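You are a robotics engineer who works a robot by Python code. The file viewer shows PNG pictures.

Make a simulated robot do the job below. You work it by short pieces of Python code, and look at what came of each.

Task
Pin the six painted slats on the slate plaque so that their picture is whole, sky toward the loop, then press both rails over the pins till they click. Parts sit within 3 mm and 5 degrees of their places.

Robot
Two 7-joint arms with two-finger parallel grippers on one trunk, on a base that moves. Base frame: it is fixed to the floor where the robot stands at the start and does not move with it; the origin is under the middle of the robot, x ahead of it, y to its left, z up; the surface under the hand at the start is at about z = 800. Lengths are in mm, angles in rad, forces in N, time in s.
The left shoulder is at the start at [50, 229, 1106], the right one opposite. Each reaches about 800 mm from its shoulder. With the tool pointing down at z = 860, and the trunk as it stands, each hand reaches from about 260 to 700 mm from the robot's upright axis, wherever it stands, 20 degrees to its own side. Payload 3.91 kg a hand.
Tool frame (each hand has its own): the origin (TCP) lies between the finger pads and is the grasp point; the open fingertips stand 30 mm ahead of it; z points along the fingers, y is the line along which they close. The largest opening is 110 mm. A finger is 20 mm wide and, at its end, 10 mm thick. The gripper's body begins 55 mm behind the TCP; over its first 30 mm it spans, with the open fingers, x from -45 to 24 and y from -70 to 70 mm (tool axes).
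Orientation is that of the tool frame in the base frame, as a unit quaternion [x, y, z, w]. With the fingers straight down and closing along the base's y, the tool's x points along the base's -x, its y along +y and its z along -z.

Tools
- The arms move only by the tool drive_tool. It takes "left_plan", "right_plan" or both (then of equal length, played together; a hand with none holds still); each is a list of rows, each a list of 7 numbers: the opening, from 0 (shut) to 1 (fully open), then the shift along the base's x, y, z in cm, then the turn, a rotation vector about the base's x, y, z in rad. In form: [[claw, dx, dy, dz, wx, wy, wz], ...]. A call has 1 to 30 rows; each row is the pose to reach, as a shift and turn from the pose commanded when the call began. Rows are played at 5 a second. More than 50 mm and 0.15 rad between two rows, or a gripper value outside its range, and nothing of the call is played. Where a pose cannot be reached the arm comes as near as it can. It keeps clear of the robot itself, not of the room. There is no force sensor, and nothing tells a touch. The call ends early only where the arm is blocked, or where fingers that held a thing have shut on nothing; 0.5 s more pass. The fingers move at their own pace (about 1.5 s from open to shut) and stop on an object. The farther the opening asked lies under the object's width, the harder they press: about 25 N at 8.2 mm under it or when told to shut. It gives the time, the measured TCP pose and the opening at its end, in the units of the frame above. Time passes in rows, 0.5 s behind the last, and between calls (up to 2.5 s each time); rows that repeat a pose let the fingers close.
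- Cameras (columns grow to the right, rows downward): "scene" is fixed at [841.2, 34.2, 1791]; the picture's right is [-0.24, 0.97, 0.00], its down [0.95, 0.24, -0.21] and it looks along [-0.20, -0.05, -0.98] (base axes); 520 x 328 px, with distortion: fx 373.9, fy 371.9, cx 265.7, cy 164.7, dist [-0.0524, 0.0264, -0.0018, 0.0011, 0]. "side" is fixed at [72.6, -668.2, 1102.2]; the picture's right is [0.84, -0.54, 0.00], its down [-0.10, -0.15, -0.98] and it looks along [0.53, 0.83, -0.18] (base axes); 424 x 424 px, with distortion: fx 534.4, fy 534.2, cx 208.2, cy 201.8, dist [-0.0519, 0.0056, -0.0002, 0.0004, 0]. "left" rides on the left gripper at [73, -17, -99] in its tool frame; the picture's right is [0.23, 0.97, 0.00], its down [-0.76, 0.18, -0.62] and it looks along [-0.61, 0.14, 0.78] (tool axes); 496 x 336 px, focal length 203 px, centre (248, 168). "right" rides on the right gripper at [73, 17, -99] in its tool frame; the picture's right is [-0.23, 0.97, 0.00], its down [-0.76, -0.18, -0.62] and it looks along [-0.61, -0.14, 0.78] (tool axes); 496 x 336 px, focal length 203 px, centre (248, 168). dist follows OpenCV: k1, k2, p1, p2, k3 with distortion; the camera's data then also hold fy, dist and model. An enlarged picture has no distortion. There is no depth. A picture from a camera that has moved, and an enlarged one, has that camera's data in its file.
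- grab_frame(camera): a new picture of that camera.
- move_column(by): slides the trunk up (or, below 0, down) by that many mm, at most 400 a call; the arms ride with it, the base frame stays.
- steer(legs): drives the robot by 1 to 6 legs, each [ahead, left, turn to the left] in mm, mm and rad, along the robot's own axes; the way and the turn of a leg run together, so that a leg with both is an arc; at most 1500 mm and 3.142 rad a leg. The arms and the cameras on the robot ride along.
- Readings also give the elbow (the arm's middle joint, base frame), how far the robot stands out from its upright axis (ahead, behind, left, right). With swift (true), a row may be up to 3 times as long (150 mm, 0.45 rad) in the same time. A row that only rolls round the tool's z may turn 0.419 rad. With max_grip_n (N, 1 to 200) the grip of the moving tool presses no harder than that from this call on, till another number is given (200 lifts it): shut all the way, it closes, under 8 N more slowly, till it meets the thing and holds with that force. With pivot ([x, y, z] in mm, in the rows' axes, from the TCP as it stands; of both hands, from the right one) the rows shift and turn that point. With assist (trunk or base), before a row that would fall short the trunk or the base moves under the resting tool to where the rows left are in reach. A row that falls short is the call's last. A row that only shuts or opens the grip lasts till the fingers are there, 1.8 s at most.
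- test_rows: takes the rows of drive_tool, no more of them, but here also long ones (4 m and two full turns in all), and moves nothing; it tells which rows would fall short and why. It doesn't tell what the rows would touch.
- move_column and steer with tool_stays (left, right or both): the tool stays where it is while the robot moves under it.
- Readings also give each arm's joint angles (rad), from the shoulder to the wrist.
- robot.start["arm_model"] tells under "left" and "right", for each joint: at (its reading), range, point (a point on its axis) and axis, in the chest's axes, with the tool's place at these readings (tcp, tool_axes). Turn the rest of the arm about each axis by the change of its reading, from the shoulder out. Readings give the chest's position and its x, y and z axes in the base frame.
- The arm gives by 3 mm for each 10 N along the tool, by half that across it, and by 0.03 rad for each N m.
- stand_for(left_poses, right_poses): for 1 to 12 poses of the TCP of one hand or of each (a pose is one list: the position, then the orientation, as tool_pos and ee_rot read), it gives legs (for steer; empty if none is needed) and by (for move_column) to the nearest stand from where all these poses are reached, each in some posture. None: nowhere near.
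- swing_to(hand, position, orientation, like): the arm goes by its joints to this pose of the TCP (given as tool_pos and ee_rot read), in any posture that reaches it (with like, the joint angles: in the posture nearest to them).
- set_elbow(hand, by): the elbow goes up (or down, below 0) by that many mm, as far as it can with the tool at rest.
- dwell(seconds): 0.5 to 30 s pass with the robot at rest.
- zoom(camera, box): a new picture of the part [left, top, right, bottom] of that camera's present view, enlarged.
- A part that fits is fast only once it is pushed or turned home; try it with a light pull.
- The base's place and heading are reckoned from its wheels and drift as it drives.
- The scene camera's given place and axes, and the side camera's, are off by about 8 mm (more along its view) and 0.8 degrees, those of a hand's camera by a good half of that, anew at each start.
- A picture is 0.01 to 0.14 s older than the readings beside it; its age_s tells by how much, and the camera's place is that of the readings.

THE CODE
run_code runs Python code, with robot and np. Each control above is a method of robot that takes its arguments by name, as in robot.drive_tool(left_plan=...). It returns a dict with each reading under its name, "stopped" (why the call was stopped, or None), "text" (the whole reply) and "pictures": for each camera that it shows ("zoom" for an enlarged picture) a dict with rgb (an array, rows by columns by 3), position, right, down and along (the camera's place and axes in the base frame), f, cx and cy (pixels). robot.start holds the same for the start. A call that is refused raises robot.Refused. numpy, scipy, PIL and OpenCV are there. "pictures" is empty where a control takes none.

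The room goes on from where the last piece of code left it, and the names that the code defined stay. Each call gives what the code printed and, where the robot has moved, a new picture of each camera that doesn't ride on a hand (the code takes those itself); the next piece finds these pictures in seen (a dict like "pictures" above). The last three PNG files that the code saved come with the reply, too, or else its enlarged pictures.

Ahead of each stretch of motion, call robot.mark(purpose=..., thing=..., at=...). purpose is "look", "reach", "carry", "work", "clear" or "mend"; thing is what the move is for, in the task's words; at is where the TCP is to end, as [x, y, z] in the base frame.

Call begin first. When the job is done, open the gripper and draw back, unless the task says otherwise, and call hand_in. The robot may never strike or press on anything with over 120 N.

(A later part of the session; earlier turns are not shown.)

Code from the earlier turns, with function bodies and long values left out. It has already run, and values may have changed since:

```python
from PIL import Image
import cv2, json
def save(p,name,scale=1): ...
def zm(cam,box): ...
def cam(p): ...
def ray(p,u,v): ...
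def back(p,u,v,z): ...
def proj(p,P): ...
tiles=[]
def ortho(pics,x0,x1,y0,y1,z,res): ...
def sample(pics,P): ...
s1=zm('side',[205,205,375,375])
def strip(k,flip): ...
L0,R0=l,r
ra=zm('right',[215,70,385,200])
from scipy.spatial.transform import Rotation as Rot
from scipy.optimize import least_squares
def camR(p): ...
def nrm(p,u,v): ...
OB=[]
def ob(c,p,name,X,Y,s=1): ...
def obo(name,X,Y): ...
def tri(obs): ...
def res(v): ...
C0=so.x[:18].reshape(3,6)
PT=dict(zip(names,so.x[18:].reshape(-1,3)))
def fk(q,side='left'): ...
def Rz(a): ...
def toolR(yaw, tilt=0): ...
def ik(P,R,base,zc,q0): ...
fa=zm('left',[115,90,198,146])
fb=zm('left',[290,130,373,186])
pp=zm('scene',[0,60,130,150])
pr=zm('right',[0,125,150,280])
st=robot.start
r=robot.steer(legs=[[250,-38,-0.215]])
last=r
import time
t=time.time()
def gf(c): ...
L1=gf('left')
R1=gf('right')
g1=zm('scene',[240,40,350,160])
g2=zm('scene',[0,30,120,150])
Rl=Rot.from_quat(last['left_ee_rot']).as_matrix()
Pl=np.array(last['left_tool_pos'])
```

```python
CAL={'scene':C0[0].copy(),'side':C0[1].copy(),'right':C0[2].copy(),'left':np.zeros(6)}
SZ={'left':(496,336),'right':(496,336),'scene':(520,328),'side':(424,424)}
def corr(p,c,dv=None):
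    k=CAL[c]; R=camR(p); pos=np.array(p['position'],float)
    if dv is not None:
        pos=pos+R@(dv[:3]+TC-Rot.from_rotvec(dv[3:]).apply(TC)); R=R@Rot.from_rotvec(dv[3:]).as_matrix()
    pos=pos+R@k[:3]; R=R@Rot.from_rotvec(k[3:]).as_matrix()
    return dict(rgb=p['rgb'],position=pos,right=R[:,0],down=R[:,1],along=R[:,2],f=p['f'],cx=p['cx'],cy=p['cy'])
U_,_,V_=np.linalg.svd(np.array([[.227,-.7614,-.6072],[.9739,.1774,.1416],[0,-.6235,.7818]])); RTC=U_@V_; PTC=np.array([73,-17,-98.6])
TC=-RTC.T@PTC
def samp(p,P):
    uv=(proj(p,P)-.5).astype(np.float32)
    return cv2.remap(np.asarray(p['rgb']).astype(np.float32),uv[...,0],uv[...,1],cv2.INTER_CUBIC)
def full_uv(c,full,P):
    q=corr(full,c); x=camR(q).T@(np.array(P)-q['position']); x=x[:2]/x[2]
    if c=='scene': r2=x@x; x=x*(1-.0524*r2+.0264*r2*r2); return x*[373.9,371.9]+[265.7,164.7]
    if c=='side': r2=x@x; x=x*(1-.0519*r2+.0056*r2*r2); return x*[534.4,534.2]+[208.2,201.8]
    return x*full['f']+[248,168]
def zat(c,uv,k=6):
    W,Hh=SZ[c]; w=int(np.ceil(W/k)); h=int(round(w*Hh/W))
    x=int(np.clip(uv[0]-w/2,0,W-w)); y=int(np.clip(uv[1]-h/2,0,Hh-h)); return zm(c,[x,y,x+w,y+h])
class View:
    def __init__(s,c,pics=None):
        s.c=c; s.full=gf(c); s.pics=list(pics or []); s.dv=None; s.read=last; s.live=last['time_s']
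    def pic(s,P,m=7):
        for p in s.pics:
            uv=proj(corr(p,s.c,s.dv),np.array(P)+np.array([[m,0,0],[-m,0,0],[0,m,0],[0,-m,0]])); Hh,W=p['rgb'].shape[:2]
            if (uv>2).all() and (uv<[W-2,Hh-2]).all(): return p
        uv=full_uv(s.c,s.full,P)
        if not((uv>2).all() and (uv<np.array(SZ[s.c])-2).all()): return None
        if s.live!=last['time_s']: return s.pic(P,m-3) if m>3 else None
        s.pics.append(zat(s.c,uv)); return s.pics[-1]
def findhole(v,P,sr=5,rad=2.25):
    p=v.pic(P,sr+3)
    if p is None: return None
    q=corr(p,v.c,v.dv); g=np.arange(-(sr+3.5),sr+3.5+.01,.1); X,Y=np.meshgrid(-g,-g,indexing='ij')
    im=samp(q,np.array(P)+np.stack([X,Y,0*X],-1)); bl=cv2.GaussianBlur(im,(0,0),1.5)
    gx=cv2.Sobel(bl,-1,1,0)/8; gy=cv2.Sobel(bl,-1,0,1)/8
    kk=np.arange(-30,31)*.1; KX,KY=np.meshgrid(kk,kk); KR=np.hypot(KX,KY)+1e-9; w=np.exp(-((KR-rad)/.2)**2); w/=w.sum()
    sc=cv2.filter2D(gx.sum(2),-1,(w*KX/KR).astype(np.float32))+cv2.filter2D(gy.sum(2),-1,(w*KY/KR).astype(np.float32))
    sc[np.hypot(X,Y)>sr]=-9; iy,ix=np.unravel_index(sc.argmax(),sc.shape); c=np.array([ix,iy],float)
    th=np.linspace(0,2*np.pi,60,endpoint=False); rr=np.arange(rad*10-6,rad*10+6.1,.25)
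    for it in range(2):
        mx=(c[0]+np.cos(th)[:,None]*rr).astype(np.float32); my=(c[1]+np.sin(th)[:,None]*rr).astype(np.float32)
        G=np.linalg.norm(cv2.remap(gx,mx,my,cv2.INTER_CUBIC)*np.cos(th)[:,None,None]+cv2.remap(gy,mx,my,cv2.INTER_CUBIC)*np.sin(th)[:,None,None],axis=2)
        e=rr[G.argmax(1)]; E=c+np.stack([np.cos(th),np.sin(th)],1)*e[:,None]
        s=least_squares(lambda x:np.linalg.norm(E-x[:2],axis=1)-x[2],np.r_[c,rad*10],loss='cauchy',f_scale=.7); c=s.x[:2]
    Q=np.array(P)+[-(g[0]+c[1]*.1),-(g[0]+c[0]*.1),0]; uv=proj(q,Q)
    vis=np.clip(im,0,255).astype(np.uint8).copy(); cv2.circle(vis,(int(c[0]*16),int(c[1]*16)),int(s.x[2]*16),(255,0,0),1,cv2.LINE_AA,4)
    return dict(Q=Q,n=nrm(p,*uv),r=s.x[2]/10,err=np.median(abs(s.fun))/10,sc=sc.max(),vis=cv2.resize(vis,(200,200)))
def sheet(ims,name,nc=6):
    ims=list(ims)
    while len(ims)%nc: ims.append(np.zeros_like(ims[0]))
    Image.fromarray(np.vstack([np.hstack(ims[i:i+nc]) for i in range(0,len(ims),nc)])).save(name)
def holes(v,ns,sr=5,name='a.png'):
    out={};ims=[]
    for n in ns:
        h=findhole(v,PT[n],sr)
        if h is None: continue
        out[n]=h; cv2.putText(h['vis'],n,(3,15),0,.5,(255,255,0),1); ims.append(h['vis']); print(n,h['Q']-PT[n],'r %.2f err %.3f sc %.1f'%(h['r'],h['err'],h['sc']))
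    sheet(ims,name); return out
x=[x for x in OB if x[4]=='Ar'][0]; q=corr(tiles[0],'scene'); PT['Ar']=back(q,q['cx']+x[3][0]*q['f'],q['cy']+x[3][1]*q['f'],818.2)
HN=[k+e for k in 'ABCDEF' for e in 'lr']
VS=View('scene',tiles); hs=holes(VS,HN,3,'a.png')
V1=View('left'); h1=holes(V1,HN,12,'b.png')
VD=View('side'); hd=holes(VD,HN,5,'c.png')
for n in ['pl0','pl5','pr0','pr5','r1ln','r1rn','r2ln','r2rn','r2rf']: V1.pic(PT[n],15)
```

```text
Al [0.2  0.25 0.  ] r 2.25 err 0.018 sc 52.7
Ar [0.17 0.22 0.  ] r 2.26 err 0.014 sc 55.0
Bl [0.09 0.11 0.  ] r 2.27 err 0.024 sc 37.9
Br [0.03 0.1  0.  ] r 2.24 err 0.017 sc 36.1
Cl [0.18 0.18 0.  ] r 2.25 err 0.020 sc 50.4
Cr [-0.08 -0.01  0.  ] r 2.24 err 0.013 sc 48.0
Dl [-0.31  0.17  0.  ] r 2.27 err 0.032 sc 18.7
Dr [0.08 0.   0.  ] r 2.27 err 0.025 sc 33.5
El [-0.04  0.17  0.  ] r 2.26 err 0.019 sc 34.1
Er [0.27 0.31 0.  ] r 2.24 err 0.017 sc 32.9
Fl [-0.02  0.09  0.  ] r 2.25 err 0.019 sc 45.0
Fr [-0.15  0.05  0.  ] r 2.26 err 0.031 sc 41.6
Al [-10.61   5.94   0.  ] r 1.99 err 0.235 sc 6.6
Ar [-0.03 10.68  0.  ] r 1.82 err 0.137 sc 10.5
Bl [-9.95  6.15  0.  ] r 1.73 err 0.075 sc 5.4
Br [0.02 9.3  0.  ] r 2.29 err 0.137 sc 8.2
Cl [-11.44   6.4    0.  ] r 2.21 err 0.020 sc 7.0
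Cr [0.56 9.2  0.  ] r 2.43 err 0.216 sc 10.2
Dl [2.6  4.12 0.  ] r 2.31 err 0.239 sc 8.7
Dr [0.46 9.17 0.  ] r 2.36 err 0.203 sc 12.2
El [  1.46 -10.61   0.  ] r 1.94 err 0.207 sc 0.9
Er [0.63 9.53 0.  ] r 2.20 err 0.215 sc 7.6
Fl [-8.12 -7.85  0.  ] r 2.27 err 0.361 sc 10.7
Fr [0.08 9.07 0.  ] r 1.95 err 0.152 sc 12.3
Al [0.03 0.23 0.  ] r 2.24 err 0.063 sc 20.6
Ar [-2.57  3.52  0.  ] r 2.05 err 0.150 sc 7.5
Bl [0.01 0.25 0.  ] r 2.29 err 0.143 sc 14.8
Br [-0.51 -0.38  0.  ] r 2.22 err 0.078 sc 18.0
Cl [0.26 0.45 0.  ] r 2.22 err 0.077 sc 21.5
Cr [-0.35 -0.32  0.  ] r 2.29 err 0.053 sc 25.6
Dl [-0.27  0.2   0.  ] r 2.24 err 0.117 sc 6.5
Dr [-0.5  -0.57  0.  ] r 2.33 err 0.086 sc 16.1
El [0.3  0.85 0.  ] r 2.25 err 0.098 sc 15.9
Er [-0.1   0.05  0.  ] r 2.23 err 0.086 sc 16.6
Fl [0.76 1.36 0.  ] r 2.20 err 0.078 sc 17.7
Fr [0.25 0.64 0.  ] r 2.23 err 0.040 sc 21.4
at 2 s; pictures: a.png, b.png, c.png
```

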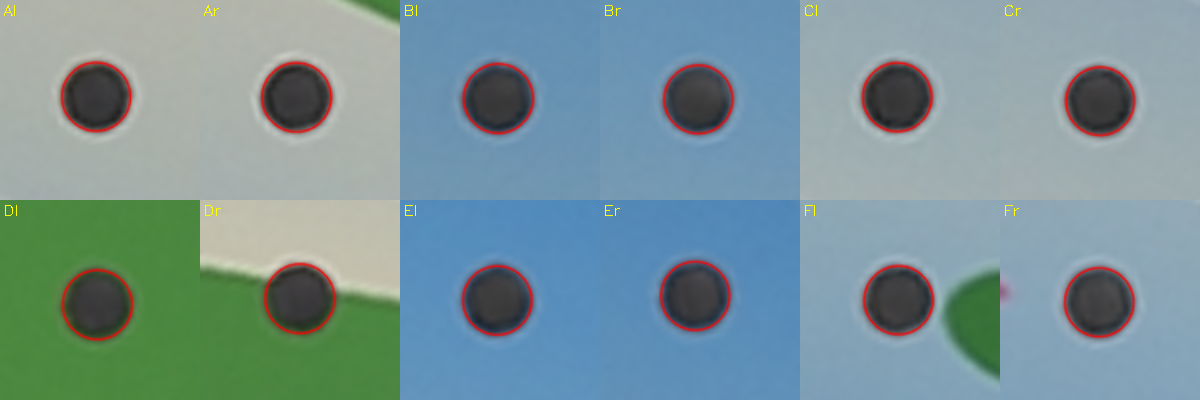

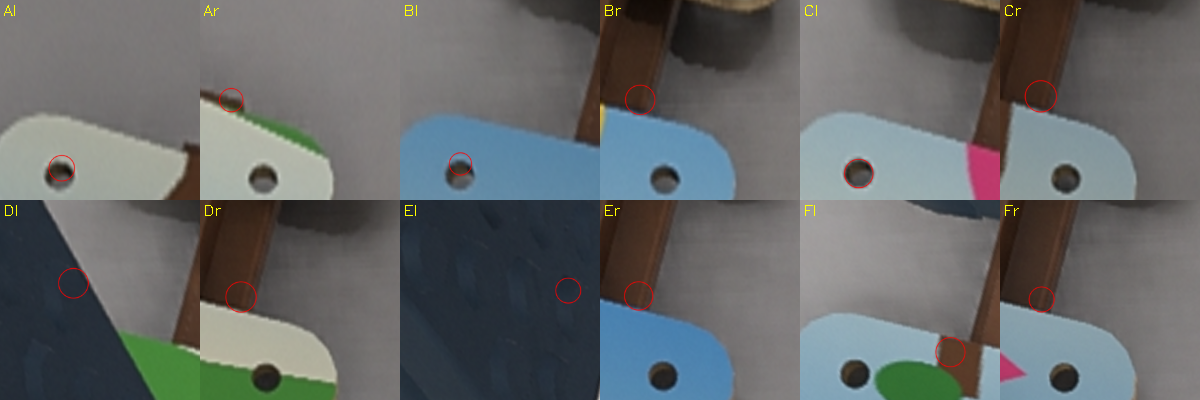

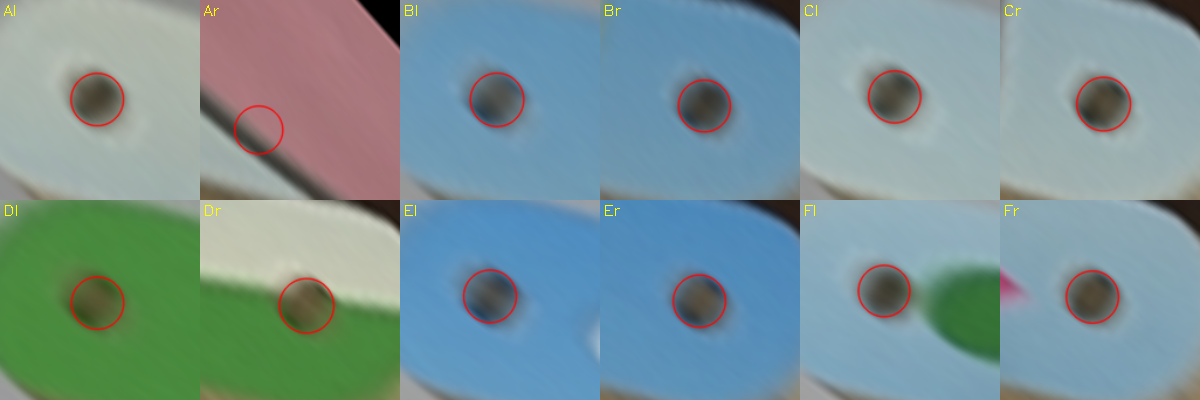

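```python
from scipy.interpolate import PchipInterpolator
def holes(v,ns,sr=5,name='a.png',off=(0,0,0),T=None):
    T=T or PT; out={};ims=[]
    for n in ns:
        h=findhole(v,T[n]+off,sr)
        if h is None: continue
        out[n]=h; cv2.putText(h['vis'],n,(3,15),0,.5,(255,255,0),1); ims.append(h['vis']); print(n,h['Q']-T[n],'r %.2f err %.3f sc %.1f'%(h['r'],h['err'],h['sc']))
    if ims: sheet(ims,name)
    return out
h1=holes(V1,[n for n in HN if n not in('Dl','El')],3,'a.png',(-11.7,5.6,0))
del hd['Ar']
# commanded state: x,y,z,yaw,tilt,opening
Rl=Rot.from_quat(last['left_ee_rot']).as_matrix()
CMD=np.r_[last['left_tool_pos'],np.degrees(np.arctan2(Rl[1,0],Rl[0,0])),0,110.]
LOG=[]
def plan(wps,v=40,w=8,ease=True,nmin=1):
    W=np.vstack([CMD]+[np.array(x,float) for x in wps]); D=np.diff(W,axis=0)
    vs=np.broadcast_to(v,len(D))
    dt=np.maximum.reduce([np.linalg.norm(D[:,:3],axis=1)/vs,np.hypot(D[:,3],D[:,4])/w,np.full(len(D),.3)])
    t=np.r_[0,np.cumsum(dt)]; sp=PchipInterpolator(t,W); tt=np.linspace(0,t[-1],1500); X=sp(tt); d=np.diff(X,axis=0)
    ds=np.linalg.norm(d[:,:3],axis=1); s=np.cumsum(ds); vv=vs[np.clip(np.searchsorted(t,tt[1:])-1,0,len(D)-1)].astype(float)
    if ease: vv=np.minimum(vv,np.minimum(np.sqrt(25+36*s),np.sqrt(16+24*(s[-1]-s))))
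    c=np.r_[0,np.cumsum(np.maximum(ds/vv,np.hypot(d[:,3],d[:,4])/w)+1e-7)]; n=max(int(np.ceil(c[-1])),nmin)
    return sp(np.interp(np.arange(1,n+1)/n*c[-1],c,tt))
def rows(X,C=None):
    C=CMD if C is None else C; R0_=toolR(C[3],C[4])
    return [[float(np.clip(x[5]/110,0,1))]+list(map(float,(x[:3]-C[:3])/10))+list(map(float,Rot.from_matrix(toolR(x[3],x[4])@R0_.T).as_rotvec())) for x in X]
def play(X,**kw):
    global CMD,last
    for i in range(0,len(X),30):
        Y=X[i:i+30]; r=robot.drive_tool(left_plan=rows(Y),**kw); last=r; CMD=np.array(Y[-1],float)
        e=Rot.from_matrix(Rot.from_quat(r['left_ee_rot']).as_matrix()@toolR(CMD[3],CMD[4]).T).as_rotvec()
        print('t',r['time_s'],'rows',len(Y),'cmd',CMD,'err',np.array(r['left_tool_pos'])-CMD[:3],np.degrees(e),'w',r['left_width'],'q',np.array(r['left_joint angles']),'chest',r['chest position'][2]); LOG.append((CMD.copy(),r))
        if r['stopped']: print(r['text']); raise RuntimeError('stopped: '+str(r['stopped']))
    return r
def slat(k):
    a,b=PT[k+'l'],PT[k+'r']; return (a+b)/2,np.degrees(np.arctan2(*(b-a)[[1,0]]))%360
c,yaw=slat('E'); print(CMD,c,yaw)
X=plan([[c[0]-7,c[1]+3,935,yaw,0,32]])
print(robot.test_rows(left_plan=rows(X))['text'])
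robot.mark(purpose='reach',thing='painted slat with the cloud',at=[float(c[0]-7),float(c[1]+3),843])
r=play(X); print(r['text'], r['pictures'].keys())
V2=View('left'); save(V2.full,'b.png',3)
```

```text
Al [-11.82   6.32   0.  ] r 2.20 err 0.030 sc 38.4
Ar [-12.37   5.71   0.  ] r 2.20 err 0.026 sc 43.0
Bl [-11.74   6.23   0.  ] r 2.23 err 0.031 sc 27.3
Br [-12.47   5.48   0.  ] r 2.21 err 0.016 sc 33.8
Cl [-11.44   6.4    0.  ] r 2.21 err 0.015 sc 45.9
Cr [-12.28   5.3    0.  ] r 2.22 err 0.025 sc 44.3
Dr [-12.11   5.24   0.  ] r 2.22 err 0.027 sc 35.4
Er [-11.85   5.74   0.  ] r 2.23 err 0.018 sc 38.2
Fl [-11.53   6.98   0.  ] r 2.25 err 0.013 sc 54.8
Fr [-12.12   5.55   0.  ] r 2.25 err 0.021 sc 58.2
[ 570.6   32.9 1066.1  167.6    0.   110. ] [719.46 144.18 817.91] 255.1795421359496
every row is in reach
t 5.1 rows 12 cmd [712.46 147.18 935.   255.18   0.    32.  ] err [ 0.24 -0.18 -0.9 ] [0.   0.   0.28] w 32.3 q [ 1.63  1.15 -1.58  1.91 -1.53  1.6  -0.84] chest 1106.4
time_s: 5.1
left_tool_pos: [712.7, 147.0, 934.1]
left_ee_rot: [-0.612, 0.791, 0.0, 0.0]
left_width: 32.3
left_joint angles: [1.632, 1.145, -1.583, 1.913, -1.532, 1.604, -0.838]
left_elbow: [530.4, 386.3, 1111.6]
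right_tool_pos: [668.0, -388.9, 1113.0]
right_ee_rot: [0.109, 0.994, 0.001, -0.001]
right_width: 110.0
right_joint angles: [1.812, 0.672, -1.299, 1.429, -1.429, 2.011, -2.327]
right_elbow: [433.0, -522.1, 1172.9]
left joints allow a turn about the tool's z of: [2.094, -3.84]
trunk travel left (down, up): [-326.0, 177.0]
robot x, y, heading: [233.0, -61.8, -0.226]
stands out: [544.0, 295.0, 566.0, 477.0]
chest position: [231.3, -64.0, 1106.4]
chest axes: [[0.9765, -0.2156, 0.0], [0.2156, 0.9765, 0.0], [0.0, 0.0, 1.0]] dict_keys([])
at 5 s; pictures: scene, side, a.png, b.png
```

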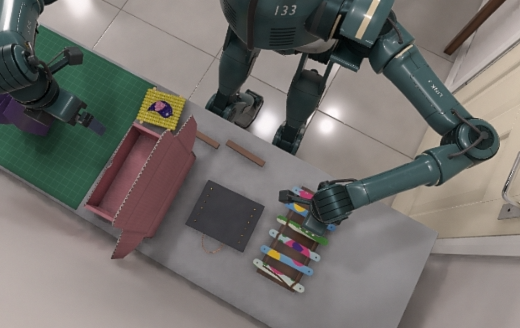

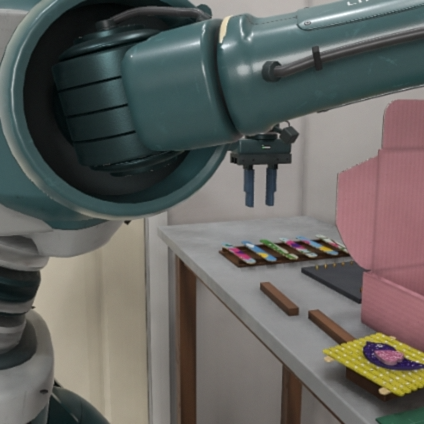

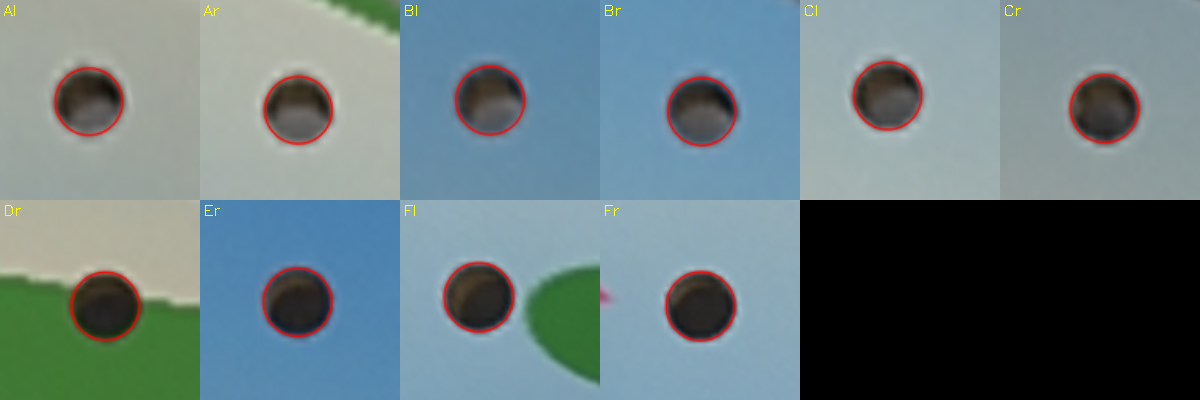

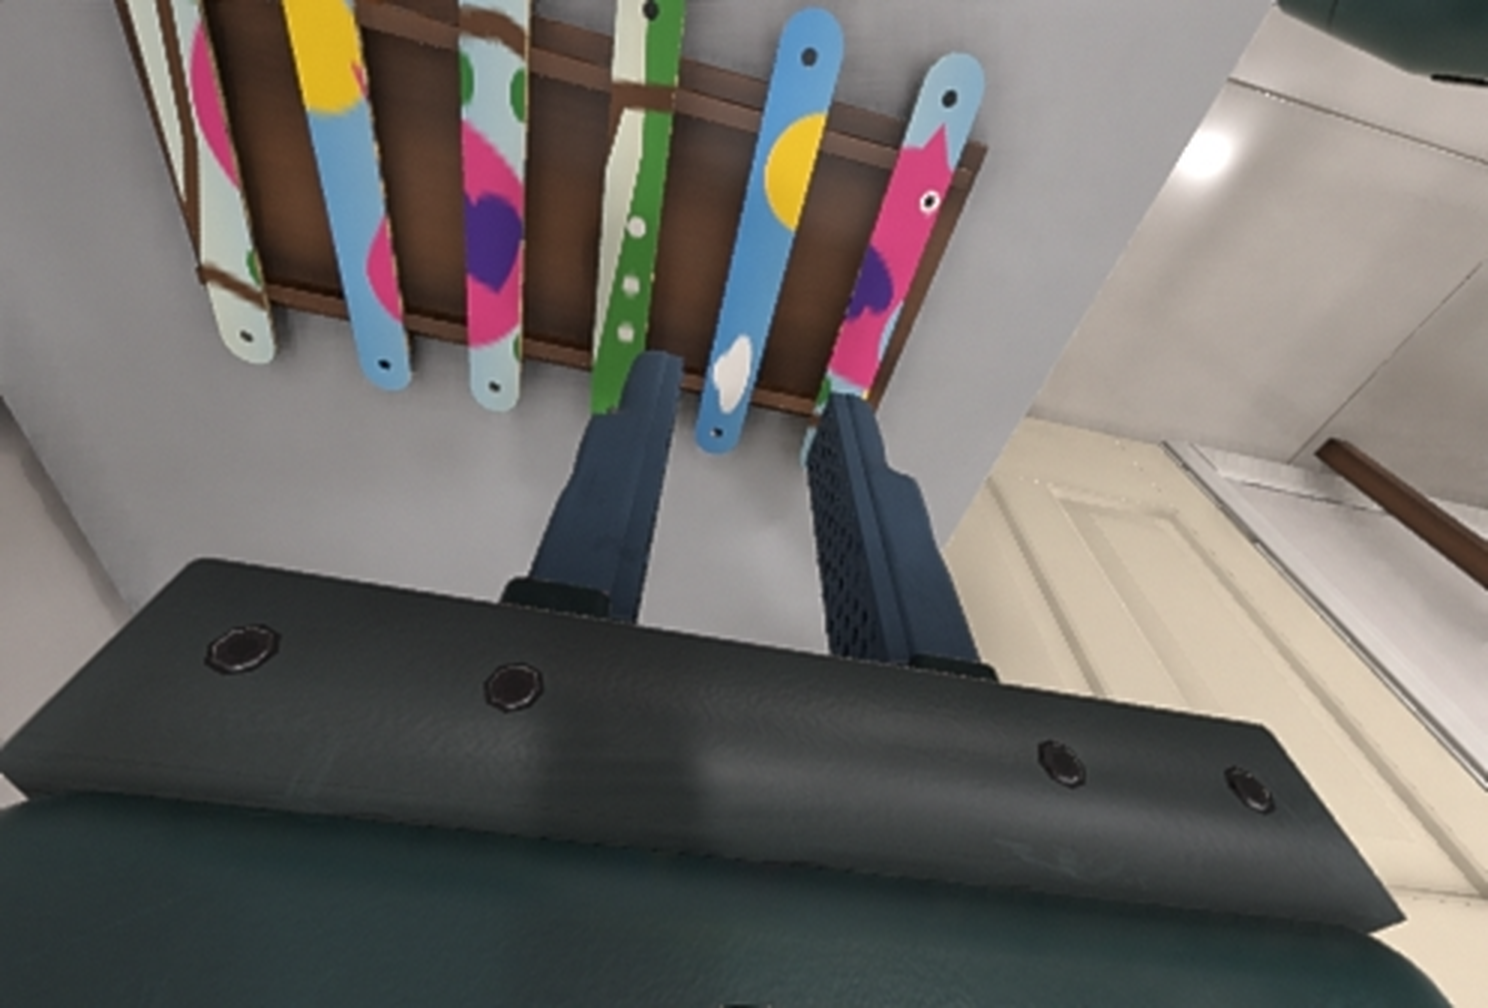

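```python
q=corr(V2.full,'left')
G={n:back(q,u/3,v/3,818) for n,(u,v) in {'Al':(247,336),'Bl':(385,364),'Cl':(494,386),'El':(717,432),'Dr':(651,10),'Er':(809,56),'Fr':(950,98)}.items()}
for n in G: print(n,G[n]-PT[n])
h2=holes(V2,list(G),2,'a.png',T=G)
f2=zm('left',[210,110,293,166]); save(f2,'b.png',3)
sf2=zm('side',[225,155,296,226]); save(sf2,'c.png',3)
```

```text
Al [-10.6   -1.6   -0.32]
Bl [-10.49  -1.76  -0.2 ]
Cl [-10.01  -1.84   0.01]
El [-9.97 -1.28  0.17]
Dr [-10.03  -1.9   -0.1 ]
Er [-9.94 -1.64  0.02]
Fr [-10.8   -1.82   0.44]
Al [0.19 0.26 0.  ] r 2.26 err 0.013 sc 54.1
Bl [0.2  0.28 0.  ] r 2.27 err 0.004 sc 37.8
Cl [-0.05  0.46  0.  ] r 2.28 err 0.021 sc 48.2
El [-0.25  0.18  0.  ] r 2.29 err 0.013 sc 20.8
Dr [0.05 0.07 0.  ] r 2.29 err 0.019 sc 21.2
Er [-0.12  0.3   0.  ] r 2.31 err 0.010 sc 35.5
Fr [0.02 0.26 0.  ] r 2.31 err 0.013 sc 52.2
at 5 s; pictures: a.png, b.png, c.png
```

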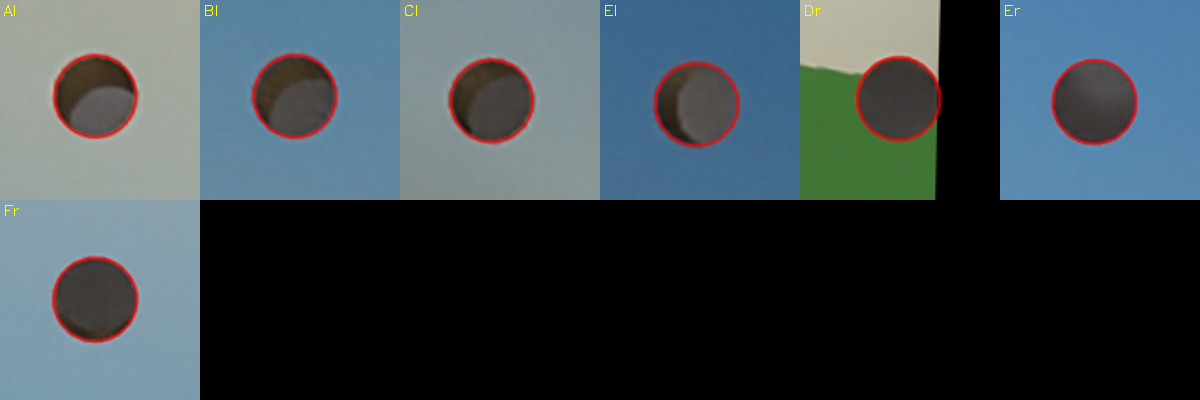

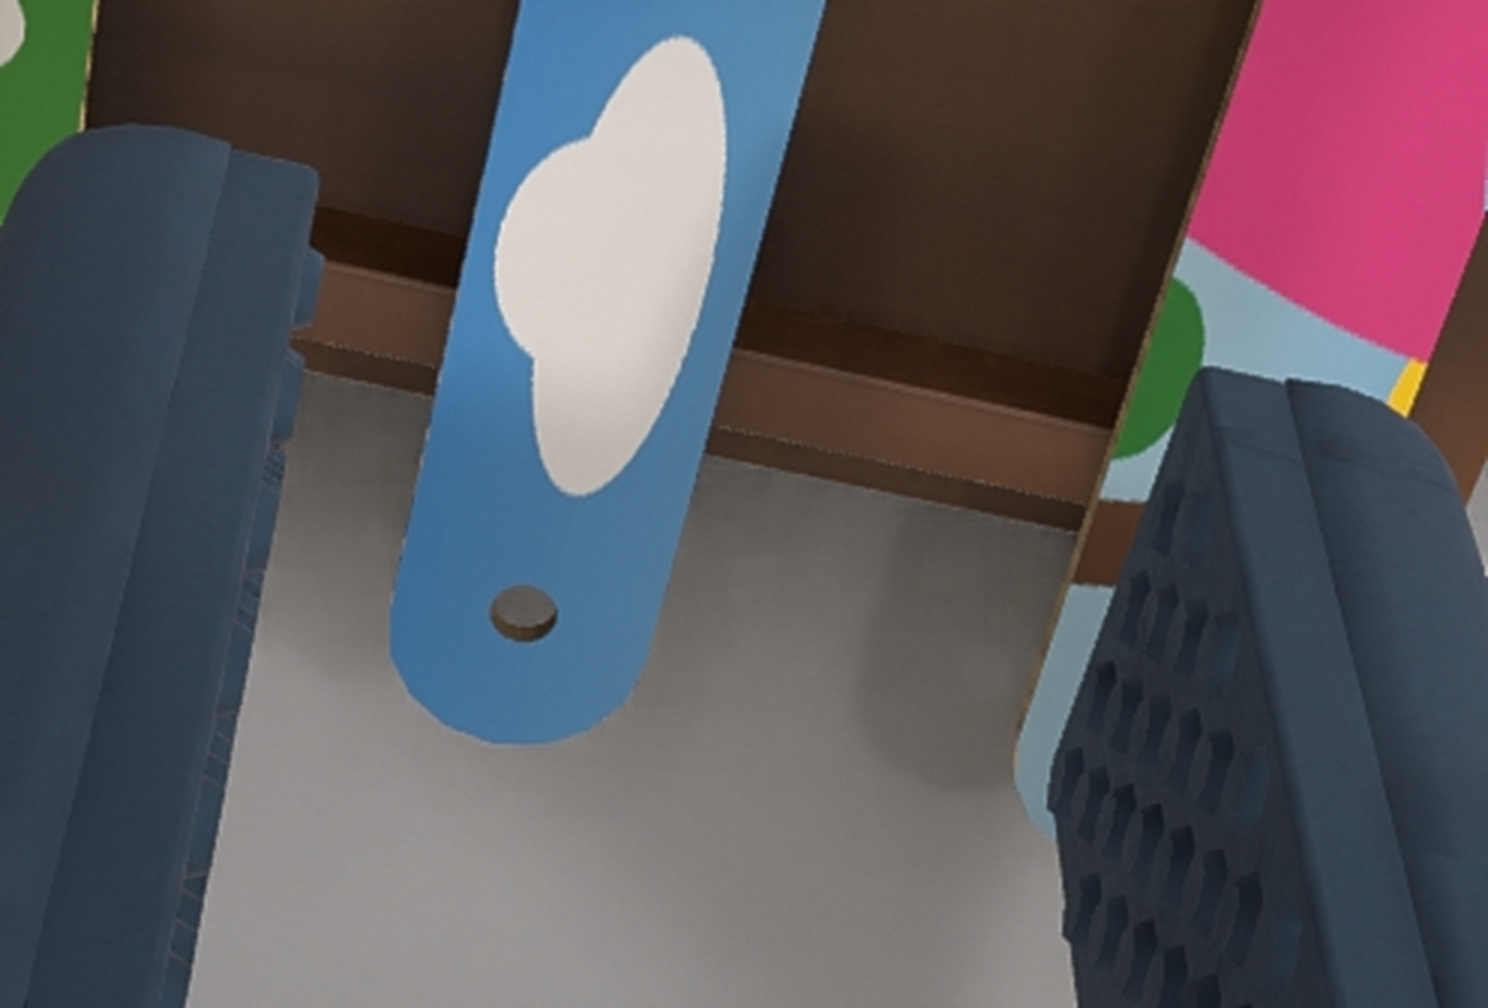

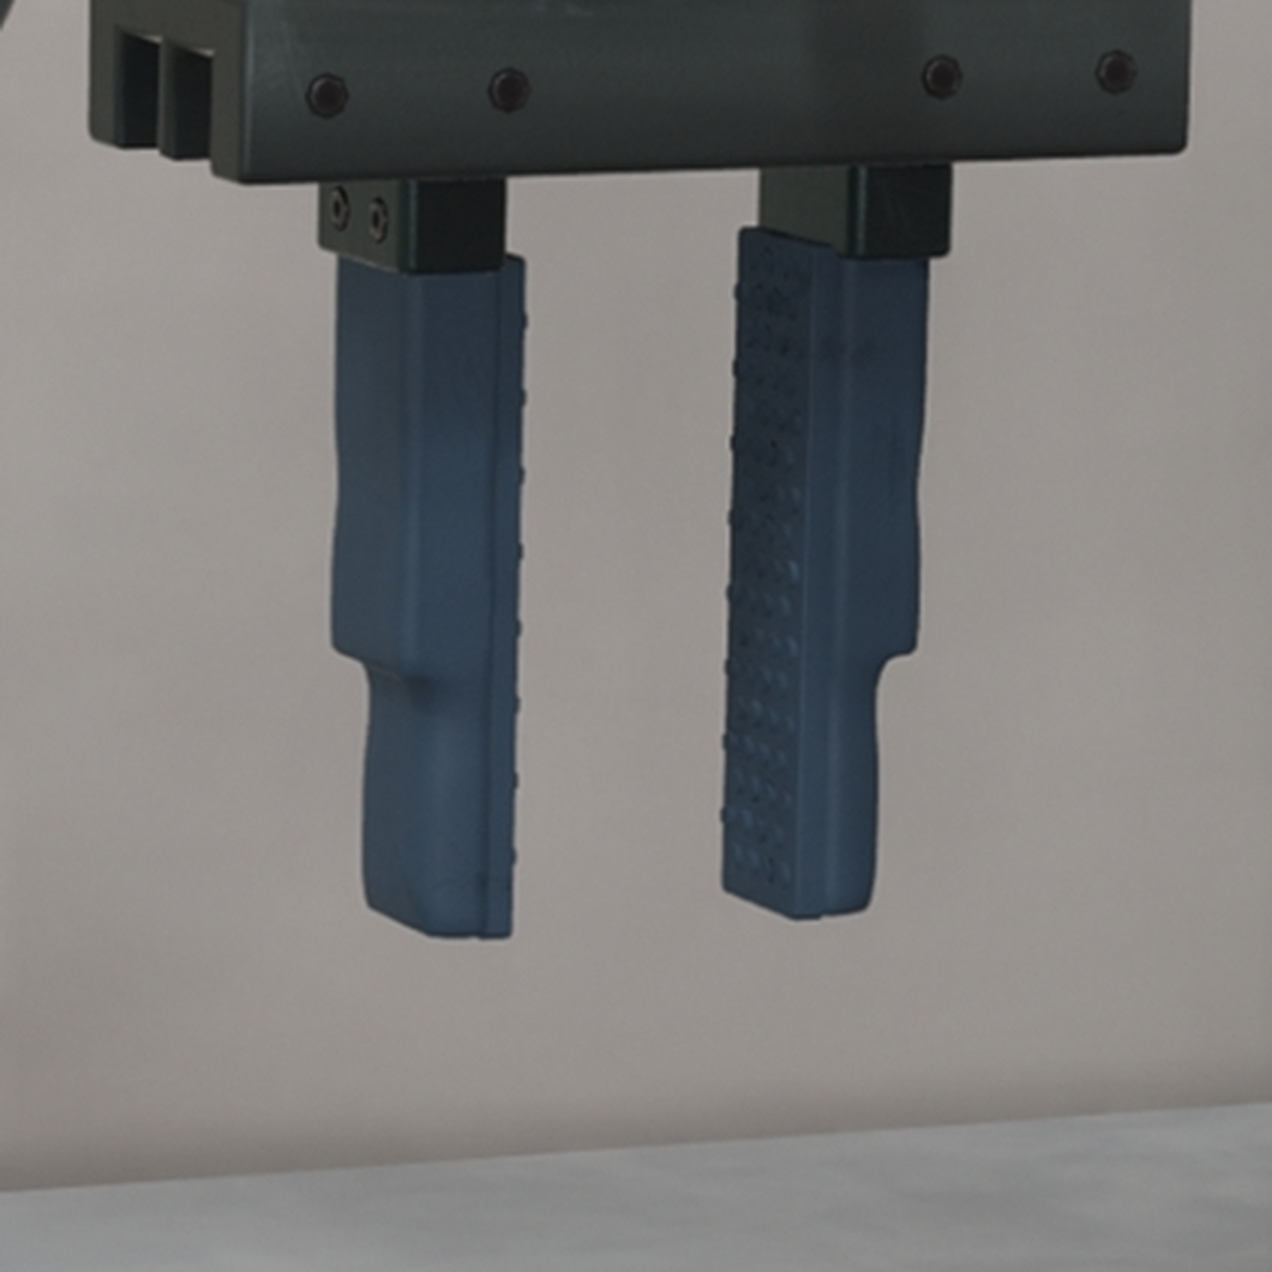

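```python
PAR={};PRI={}
def par(n,v,mean=None,sig=None):
    PAR[n]=np.atleast_1d(np.array(v,float))
    if sig is not None: PRI[n]=(np.zeros_like(PAR[n])+(0 if mean is None else mean),np.zeros_like(PAR[n])+sig)
for c,sg in [('scene',1),('side',1),('right',.6),('left',.6)]: par(c,CAL[c],0,sg*np.array([6,6,10,.009,.009,.009]))
for k in 'ABCDEF': c,yaw=slat(k); par(k,[c[0],c[1],yaw])
par('zs',818);par('L',127.5);par('plq',[772,-73,258.5]);par('pitch',18.75);par('ztip',821.4)
par('r1',[594,-65,251.6]);par('r2',[576,-199,252.4]);par('rd',[120,16,814.4]);par('fg',[10,.4,30],[10,.4,30],[.3,.5,.05])
par('scr',[17,24,44,-62],[17,24,44,-62],10)
for n in ['flap1','flap2','lidc','qln','qrn','qlf']: par(n,PT[n])
ST={}
def station(name,v):
    R=camR(v.full)@RTC.T; P=np.array(v.full['position'])-R@PTC
    ST[name]=(P,R,v.read['left_width']); par('d'+name,np.zeros(6),0,[.45,.45,.45,.0012,.0012,.0012]); v.st=name
def rv(w): return cv2.Rodrigues(np.array(w,float))[0]
def toolpose(s,p=None):
    p=p or PAR; P,R,w=ST[s]; d=p['d'+s]; return P+R@RTC@d[:3],R@rv(RTC@d[3:])
def ax(yaw): a=np.radians(yaw); return np.array([np.cos(a),np.sin(a),0]),np.array([-np.sin(a),np.cos(a),0])
def point(n,p=None):
    p=p or PAR
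    if isinstance(n,tuple):
        P,R=toolpose(n[1],p)
        if n[0]=='tip': return P+R@[n[2]*p['fg'][0],n[3]*(ST[n[1]][2]/2+p['fg'][1]),p['fg'][2]]
        if n[0]=='scr': return P+R@[p['scr'][0],np.sign(n[2])*p['scr'][abs(n[2])],p['scr'][3]]
    if n in p: return p[n]
    if n[0] in 'ABCDEF':
        s=p[n[0]]; return np.r_[s[:2],p['zs']]+ax(s[2])[0]*p['L'][0]/2*(1 if n[1]=='r' else -1)
    if n[0] in 'pb':
        s=p['plq']; e,u=ax(s[2]); return np.r_[s[:2],p['ztip'] if n[0]=='p' else p['zq']]+e*p['L'][0]/2*(1 if n[1]=='r' else -1)+u*(2.5-int(n[2]))*p['pitch'][0]
    if n[0]=='r':
        s=p[n[:2]]; e,u=ax(s[2]); d=p['rd']; return np.r_[s[:2],d[2]]+e*d[0]/2*(1 if n[2]=='r' else -1)+u*d[1]/2*(1 if n[3]=='f' else -1)
FIX={'scene':(np.array(tiles[0]['position']),camR(tiles[0])),'side':(np.array(s1['position']),camR(s1)),'right':(np.array(ra['position']),camR(ra))}
def campose(c,p=None):
    p=p or PAR
    if c in FIX: pos,R=FIX[c]; k=p[c]
    else: P,Rt=toolpose(c,p); pos=P+Rt@PTC; R=Rt@RTC; k=p['left']
    return pos+R@k[:3],R@rv(k[3:])
O=[]
for c,pos,R,n,name in OB:
    if name=='qrf' or (name in HN and c!='right'): continue
    O.append((c,name,n,.001 if c=='right' else .0005))
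def addh(c,hh,sig):
    for n,h in hh.items(): O.append((c,n,h['n'],sig))
def addp(c,p,name,X,Y,s,sig): O.append((c,name,nrm(p,X/s,Y/s),sig))
station('1',V1);station('2',V2)
addh('scene',hs,.00008);addh('side',hd,.00015);addh('1',h1,.0003);addh('2',h2,.0003)
for p,sx,sy,X,Y in [(fa,1,-1,931,284),(fa,-1,-1,939,766),(fb,1,1,709,211),(fb,-1,1,491,597)]: addp('1',p,('tip','1',sx,sy),X,Y,3,.0012)
for sx,sy,X,Y in [(1,-1,321,169),(1,1,1201,364)]: addp('2',f2,('tip','2',sx,sy),X,Y,3,.0012)
for sx,sy,X,Y in [(1,1,512,938),(1,-1,796,920),(-1,-1,722,890)]: addp('side',sf2,('tip','2',sx,sy),X,Y,3,.0002)
for i,a_,b_ in [(2,(326,95),(1250,789)),(1,(508,90),(1061,763)),(-1,(942,77),(514,686)),(-2,(1116,72),(242,648))]:
    addp('side',sf2,('scr','2',i),*a_,3,.0002); addp('2',V2.full,('scr','2',i),*b_,3,.003)
def solve(only=None,show=True):
    ks=only or list(PAR); ix=np.cumsum([0]+[len(PAR[k]) for k in ks])
    def un(x): p=dict(PAR); p.update({k:x[ix[i]:ix[i+1]] for i,k in enumerate(ks)}); return p
    N=np.array([o_[2] for o_ in O]); S=np.array([o_[3] for o_ in O])[:,None]; cs={o_[0] for o_ in O}; ns={o_[1] for o_ in O}
    def f(x):
        p=un(x); C={c:campose(c,p) for c in cs}; Q={n:point(n,p) for n in ns}
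        q=np.array([(Q[o_[1]]-C[o_[0]][0])@C[o_[0]][1] for o_ in O])
        r=((q[:,:2]/q[:,2:]-N)/S).ravel(); r=np.sign(r)*np.sqrt(8*(np.sqrt(1+r*r/4)-1))
        return np.concatenate([r]+[(p[k]-PRI[k][0])/PRI[k][1] for k in PRI])
    s=least_squares(f,np.concatenate([PAR[k] for k in ks]),x_scale='jac',jac=lambda x:(lambda f0:np.stack([(f(x+np.eye(len(x))[i]*1e-5)-f0)/1e-5 for i in range(len(x))],1))(f(x)),max_nfev=25)
    PAR.update(un(s.x)); sd_=un(np.sqrt(np.diag(np.linalg.inv(s.jac.T@s.jac))))
    for c in CAL: CAL[c]=PAR[c].copy()
    for n in list(PT): PT[n]=point(n)
    r=s.fun[:2*len(O)].reshape(-1,2); print('rms',np.sqrt((r**2).mean()).round(2),[(O[i][0],O[i][1],r[i].round(1)) for i in range(len(O)) if abs(r[i]).max()>2.5])
    for k in (ks if show is True else show): print(k,PAR[k]*([1,1,1,57.3,57.3,57.3] if len(PAR[k])==6 else 1),'+-',sd_[k][:3])
t=time.time();solve();print(time.time()-t)
```

```text
rms 0.4 []
scene [ -1.23 -17.13  -9.97   0.75   1.38  -0.39] +- [1.8  2.08 1.93]
side [-9.55 -0.04 -3.18  0.09  0.18 -0.13] +- [1.46 0.82 2.1 ]
right [ 0.25 -5.65  9.86  0.19 -0.03 -0.75] +- [0.93 0.85 1.04]
left [-0.06 -0.59  5.67 -0.19 -0.31 -0.43] +- [0.13 0.19 0.31]
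A [881.12 102.6  253.47] +- [0.64 0.49 0.09]
B [838.69 113.68 257.47] +- [0.57 0.45 0.09]
C [796.2  124.73 254.48] +- [0.5  0.43 0.09]
D [753.61 135.75 256.51] +- [0.44 0.4  0.09]
E [711.13 146.77 255.49] +- [0.39 0.39 0.09]
F [668.55 157.81 256.52] +- [0.37 0.39 0.09]
zs [814.46] +- [0.51]
L [127.75] +- [0.27]
plq [765.   -71.1  258.63] +- [0.53 0.52 0.12]
pitch [18.74] +- [0.08]
ztip [817.71] +- [0.55]
r1 [586.33 -63.01 251.92] +- [0.46 0.52 0.15]
r2 [ 568.69 -197.32  252.67] +- [0.6  0.75 0.16]
rd [119.64  15.88 811.13] +- [0.36 0.19 0.57]
fg [ 9.78  0.74 30.  ] +- [0.08 0.1  0.05]
scr [ 23.18  25.21  45.97 -63.99] +- [0.22 0.12 0.16]
flap1 [ 579.62 -181.83 1014.35] +- [0.65 0.73 0.55]
flap2 [ 579.73 -181.23  947.74] +- [0.63 0.73 0.57]
lidc [ 642.09 -194.51 1043.8 ] +- [0.74 0.79 0.59]
qln [716.23  24.82 808.72] +- [0.58 0.58 0.74]
qrn [ 682.73 -141.27  808.19] +- [0.63 0.69 0.7 ]
qlf [846.78  -1.72 808.88] +- [0.76 0.61 0.98]
d1 [-0.31  0.05  0.18 -0.04 -0.03  0.04] +- [0.37 0.36 0.39]
d2 [-0.01  0.34  0.05  0.02  0.03  0.01] +- [0.37 0.36 0.39]
1.3929047584533691
at 5 s; pictures: none, as the robot has not moved
```

```python
e=PAR['E']
robot.mark(purpose='reach',thing='painted slat with the cloud',at=[float(e[0]),float(e[1]),841])
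r=play(plan([[e[0]-.2,e[1]+.1,841.2,e[2]-.2,0,32]]))
V3=View('left'); station('3',V3); save(V3.full,'b.png',3)
h3=holes(V3,['El','Er','Fr','Dr','Cl','Bl','Al'],3,'a.png')
sf3=zat('side',full_uv('side',VD.full,[e[0],e[1],820])); save(sf3,'c.png',3)
```

```text
t 6.6 rows 5 cmd [710.93 146.87 841.2  255.29   0.    32.  ] err [ 0.47  0.13 -0.3 ] [0.   0.   0.17] w 32.3 q [ 1.45  1.13 -1.66  1.89 -1.69  1.4  -0.83] chest 1106.4
El [-0.08 -1.65  0.  ] r 2.27 err 0.018 sc 17.3
Er [0.43 0.42 0.  ] r 2.27 err 0.006 sc 38.0
Fr [1.13 0.23 0.  ] r 2.26 err 0.012 sc 54.0
Dr [-0.2   0.63  0.  ] r 2.26 err 0.017 sc 17.4
Cl [-1.34 -1.04  0.  ] r 2.26 err 0.013 sc 44.9
Bl [-1.77 -0.75  0.  ] r 2.27 err 0.012 sc 31.7
at 7 s; pictures: scene, side, b.png, a.png, c.png
```

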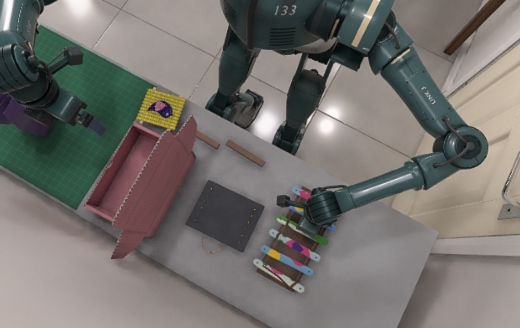

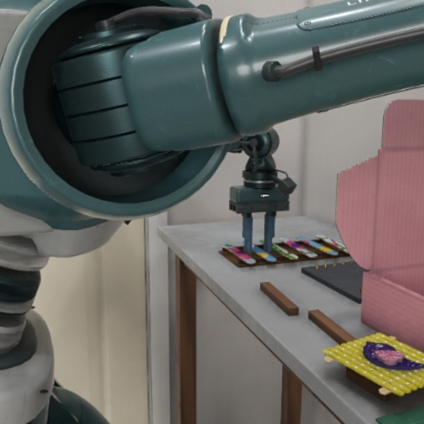

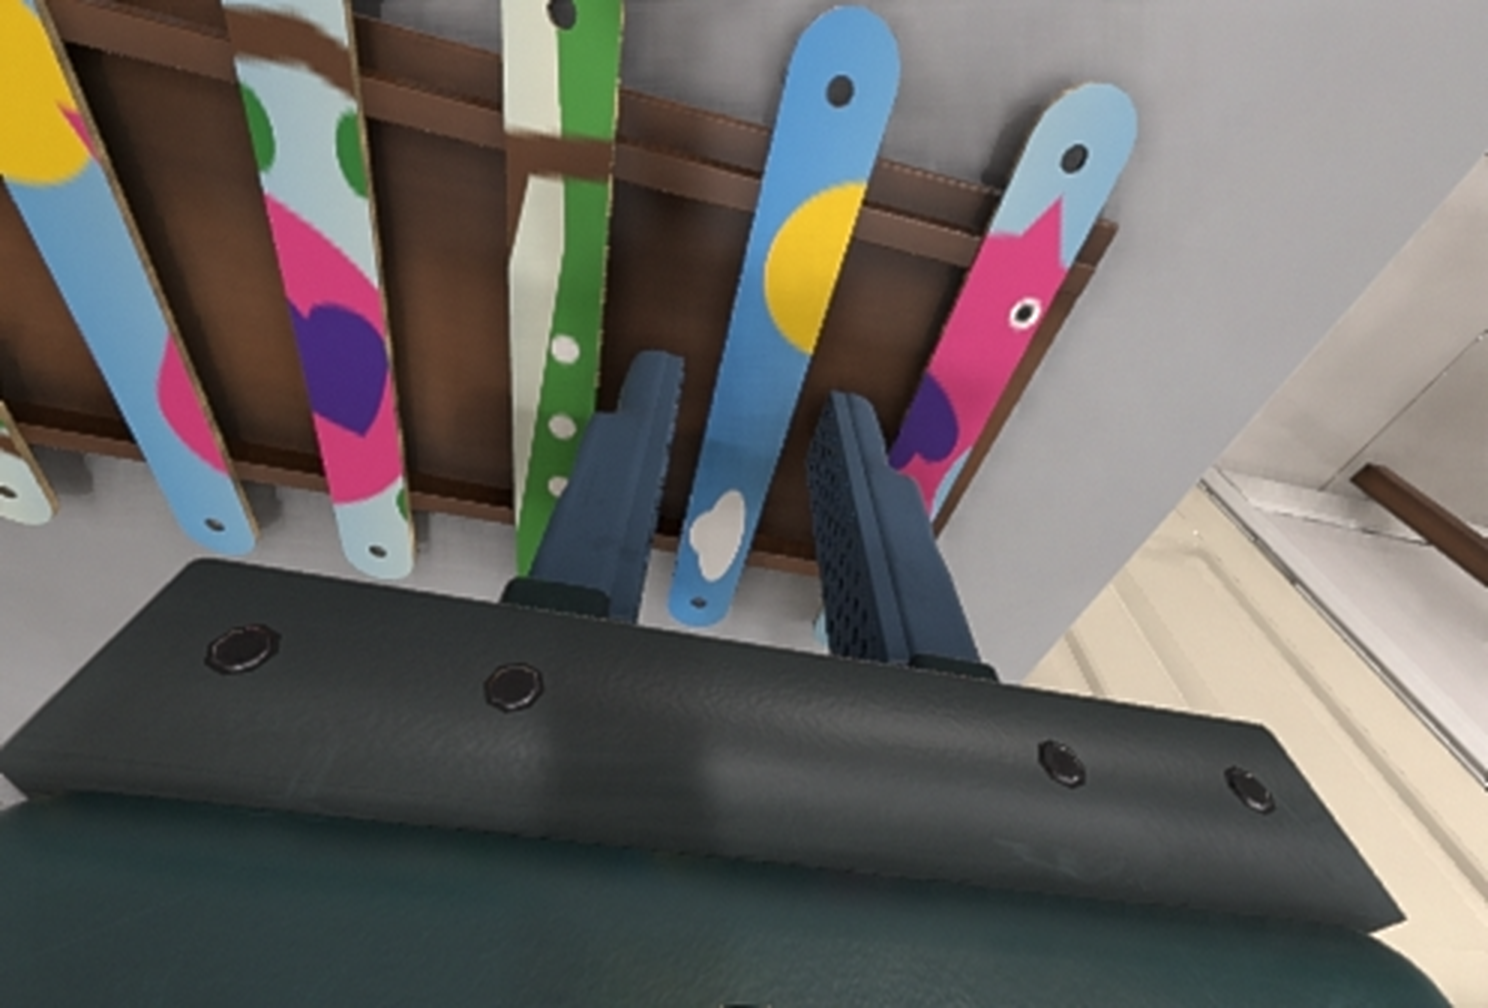

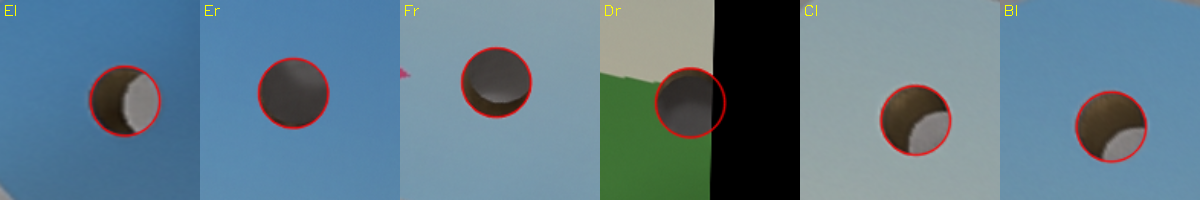

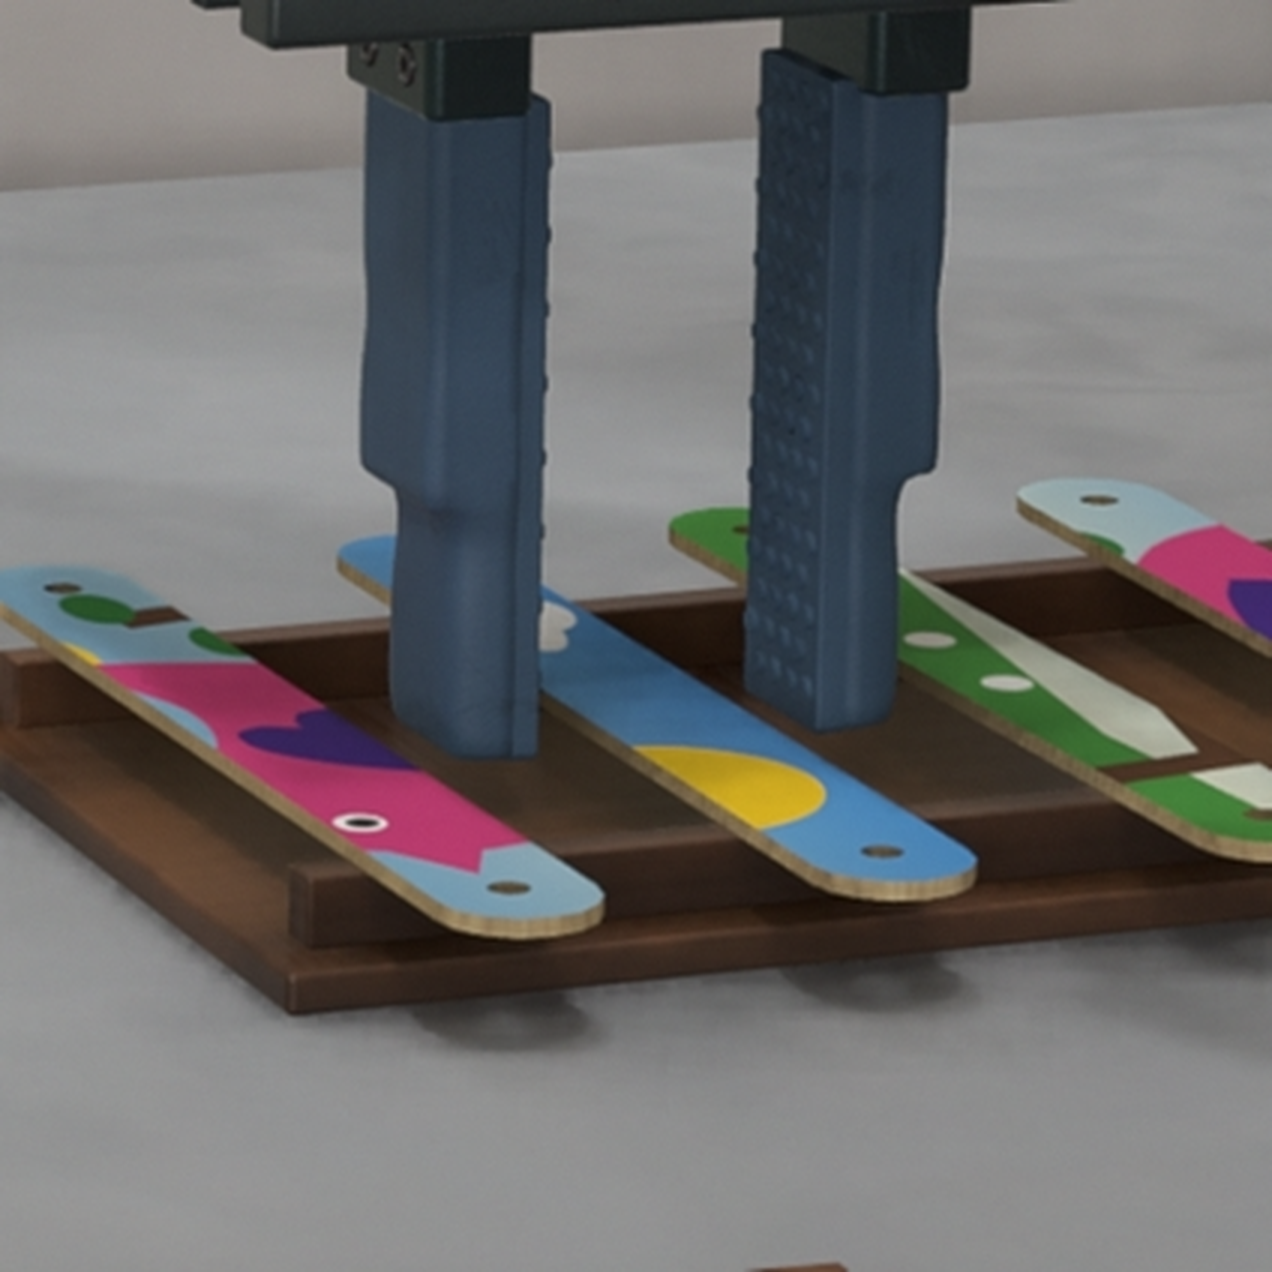

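```python
addh('3',h3,.0003)
for sx,sy,X,Y in [(1,1,537,758),(1,-1,816,732),(-1,-1,744,692)]: addp('side',sf3,('tip','3',sx,sy),X,Y,3,.0002)
solve(show=['left','zs','L','plq','pitch','ztip','fg','E','d1','d2','d3'])
def intool(s,P): p,R=toolpose(s); return R.T@(P-p)
print(intool('3',point('El')),intool('3',point('Er')))
print('thick',22/3/sf3['f']*1010/0.96)
```

```text
rms 0.42 []
left [-0.12 -0.6   5.29 -0.22 -0.29 -0.42] +- [0.13 0.16 0.26]
zs [813.46] +- [0.35]
L [128.14] +- [0.22]
plq [765.43 -71.38 258.64] +- [0.44 0.45 0.12]
pitch [18.79] +- [0.07]
ztip [816.72] +- [0.41]
fg [ 9.78  0.83 30.  ] +- [0.08 0.08 0.05]
E [711.33 147.13 255.49] +- [0.29 0.3  0.08]
d1 [-0.32 -0.27  0.26 -0.01 -0.04  0.02] +- [0.34 0.32 0.38]
d2 [-0.19  0.15  0.78  0.02  0.02 -0.01] +- [0.29 0.29 0.29]
d3 [-0.03  0.38 -0.9  -0.04  0.06  0.06] +- [0.29 0.29 0.32]
[-64.26   0.6   27.06] [63.88  0.24 26.97]
thick 2.425120317400445
at 7 s; pictures: none, as the robot has not moved
```

```python
x=CMD.copy(); x[2]-=.7; x[5]=19; y=x.copy(); y[5]=0
r=play(np.array([x,y]),max_grip_n=20)
V4=View('left'); station('4',V4); save(V4.full,'b.png',2)
h4=holes(V4,['El','Er','Fr','Dr','Cl','Bl'],3,'a.png')
f4=zm('left',[170,105,335,217]); save(f4,'c.png',3)
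```

```text
t 7.5 rows 2 cmd [710.93 146.87 840.5  255.29   0.     0.  ] err [-0.33 -0.27 -0.4 ] [0.09 0.07 0.17] w 17.3 q [ 1.44  1.13 -1.66  1.89 -1.69  1.4  -0.83] chest 1106.4
El [0.56 1.19 0.  ] r 2.25 err 0.061 sc 11.2
Er [ 0.07 -0.34  0.  ] r 2.34 err 0.007 sc 34.0
Fr [-0.84 -0.16  0.  ] r 2.34 err 0.014 sc 49.6
Dr [ 0.36 -0.34  0.  ] r 2.32 err 0.025 sc 20.2
Cl [1.05 1.11 0.  ] r 2.33 err 0.004 sc 39.4
Bl [1.51 1.05 0.  ] r 2.33 err 0.010 sc 29.1
at 8 s; pictures: scene, side, b.png, a.png, c.png
```

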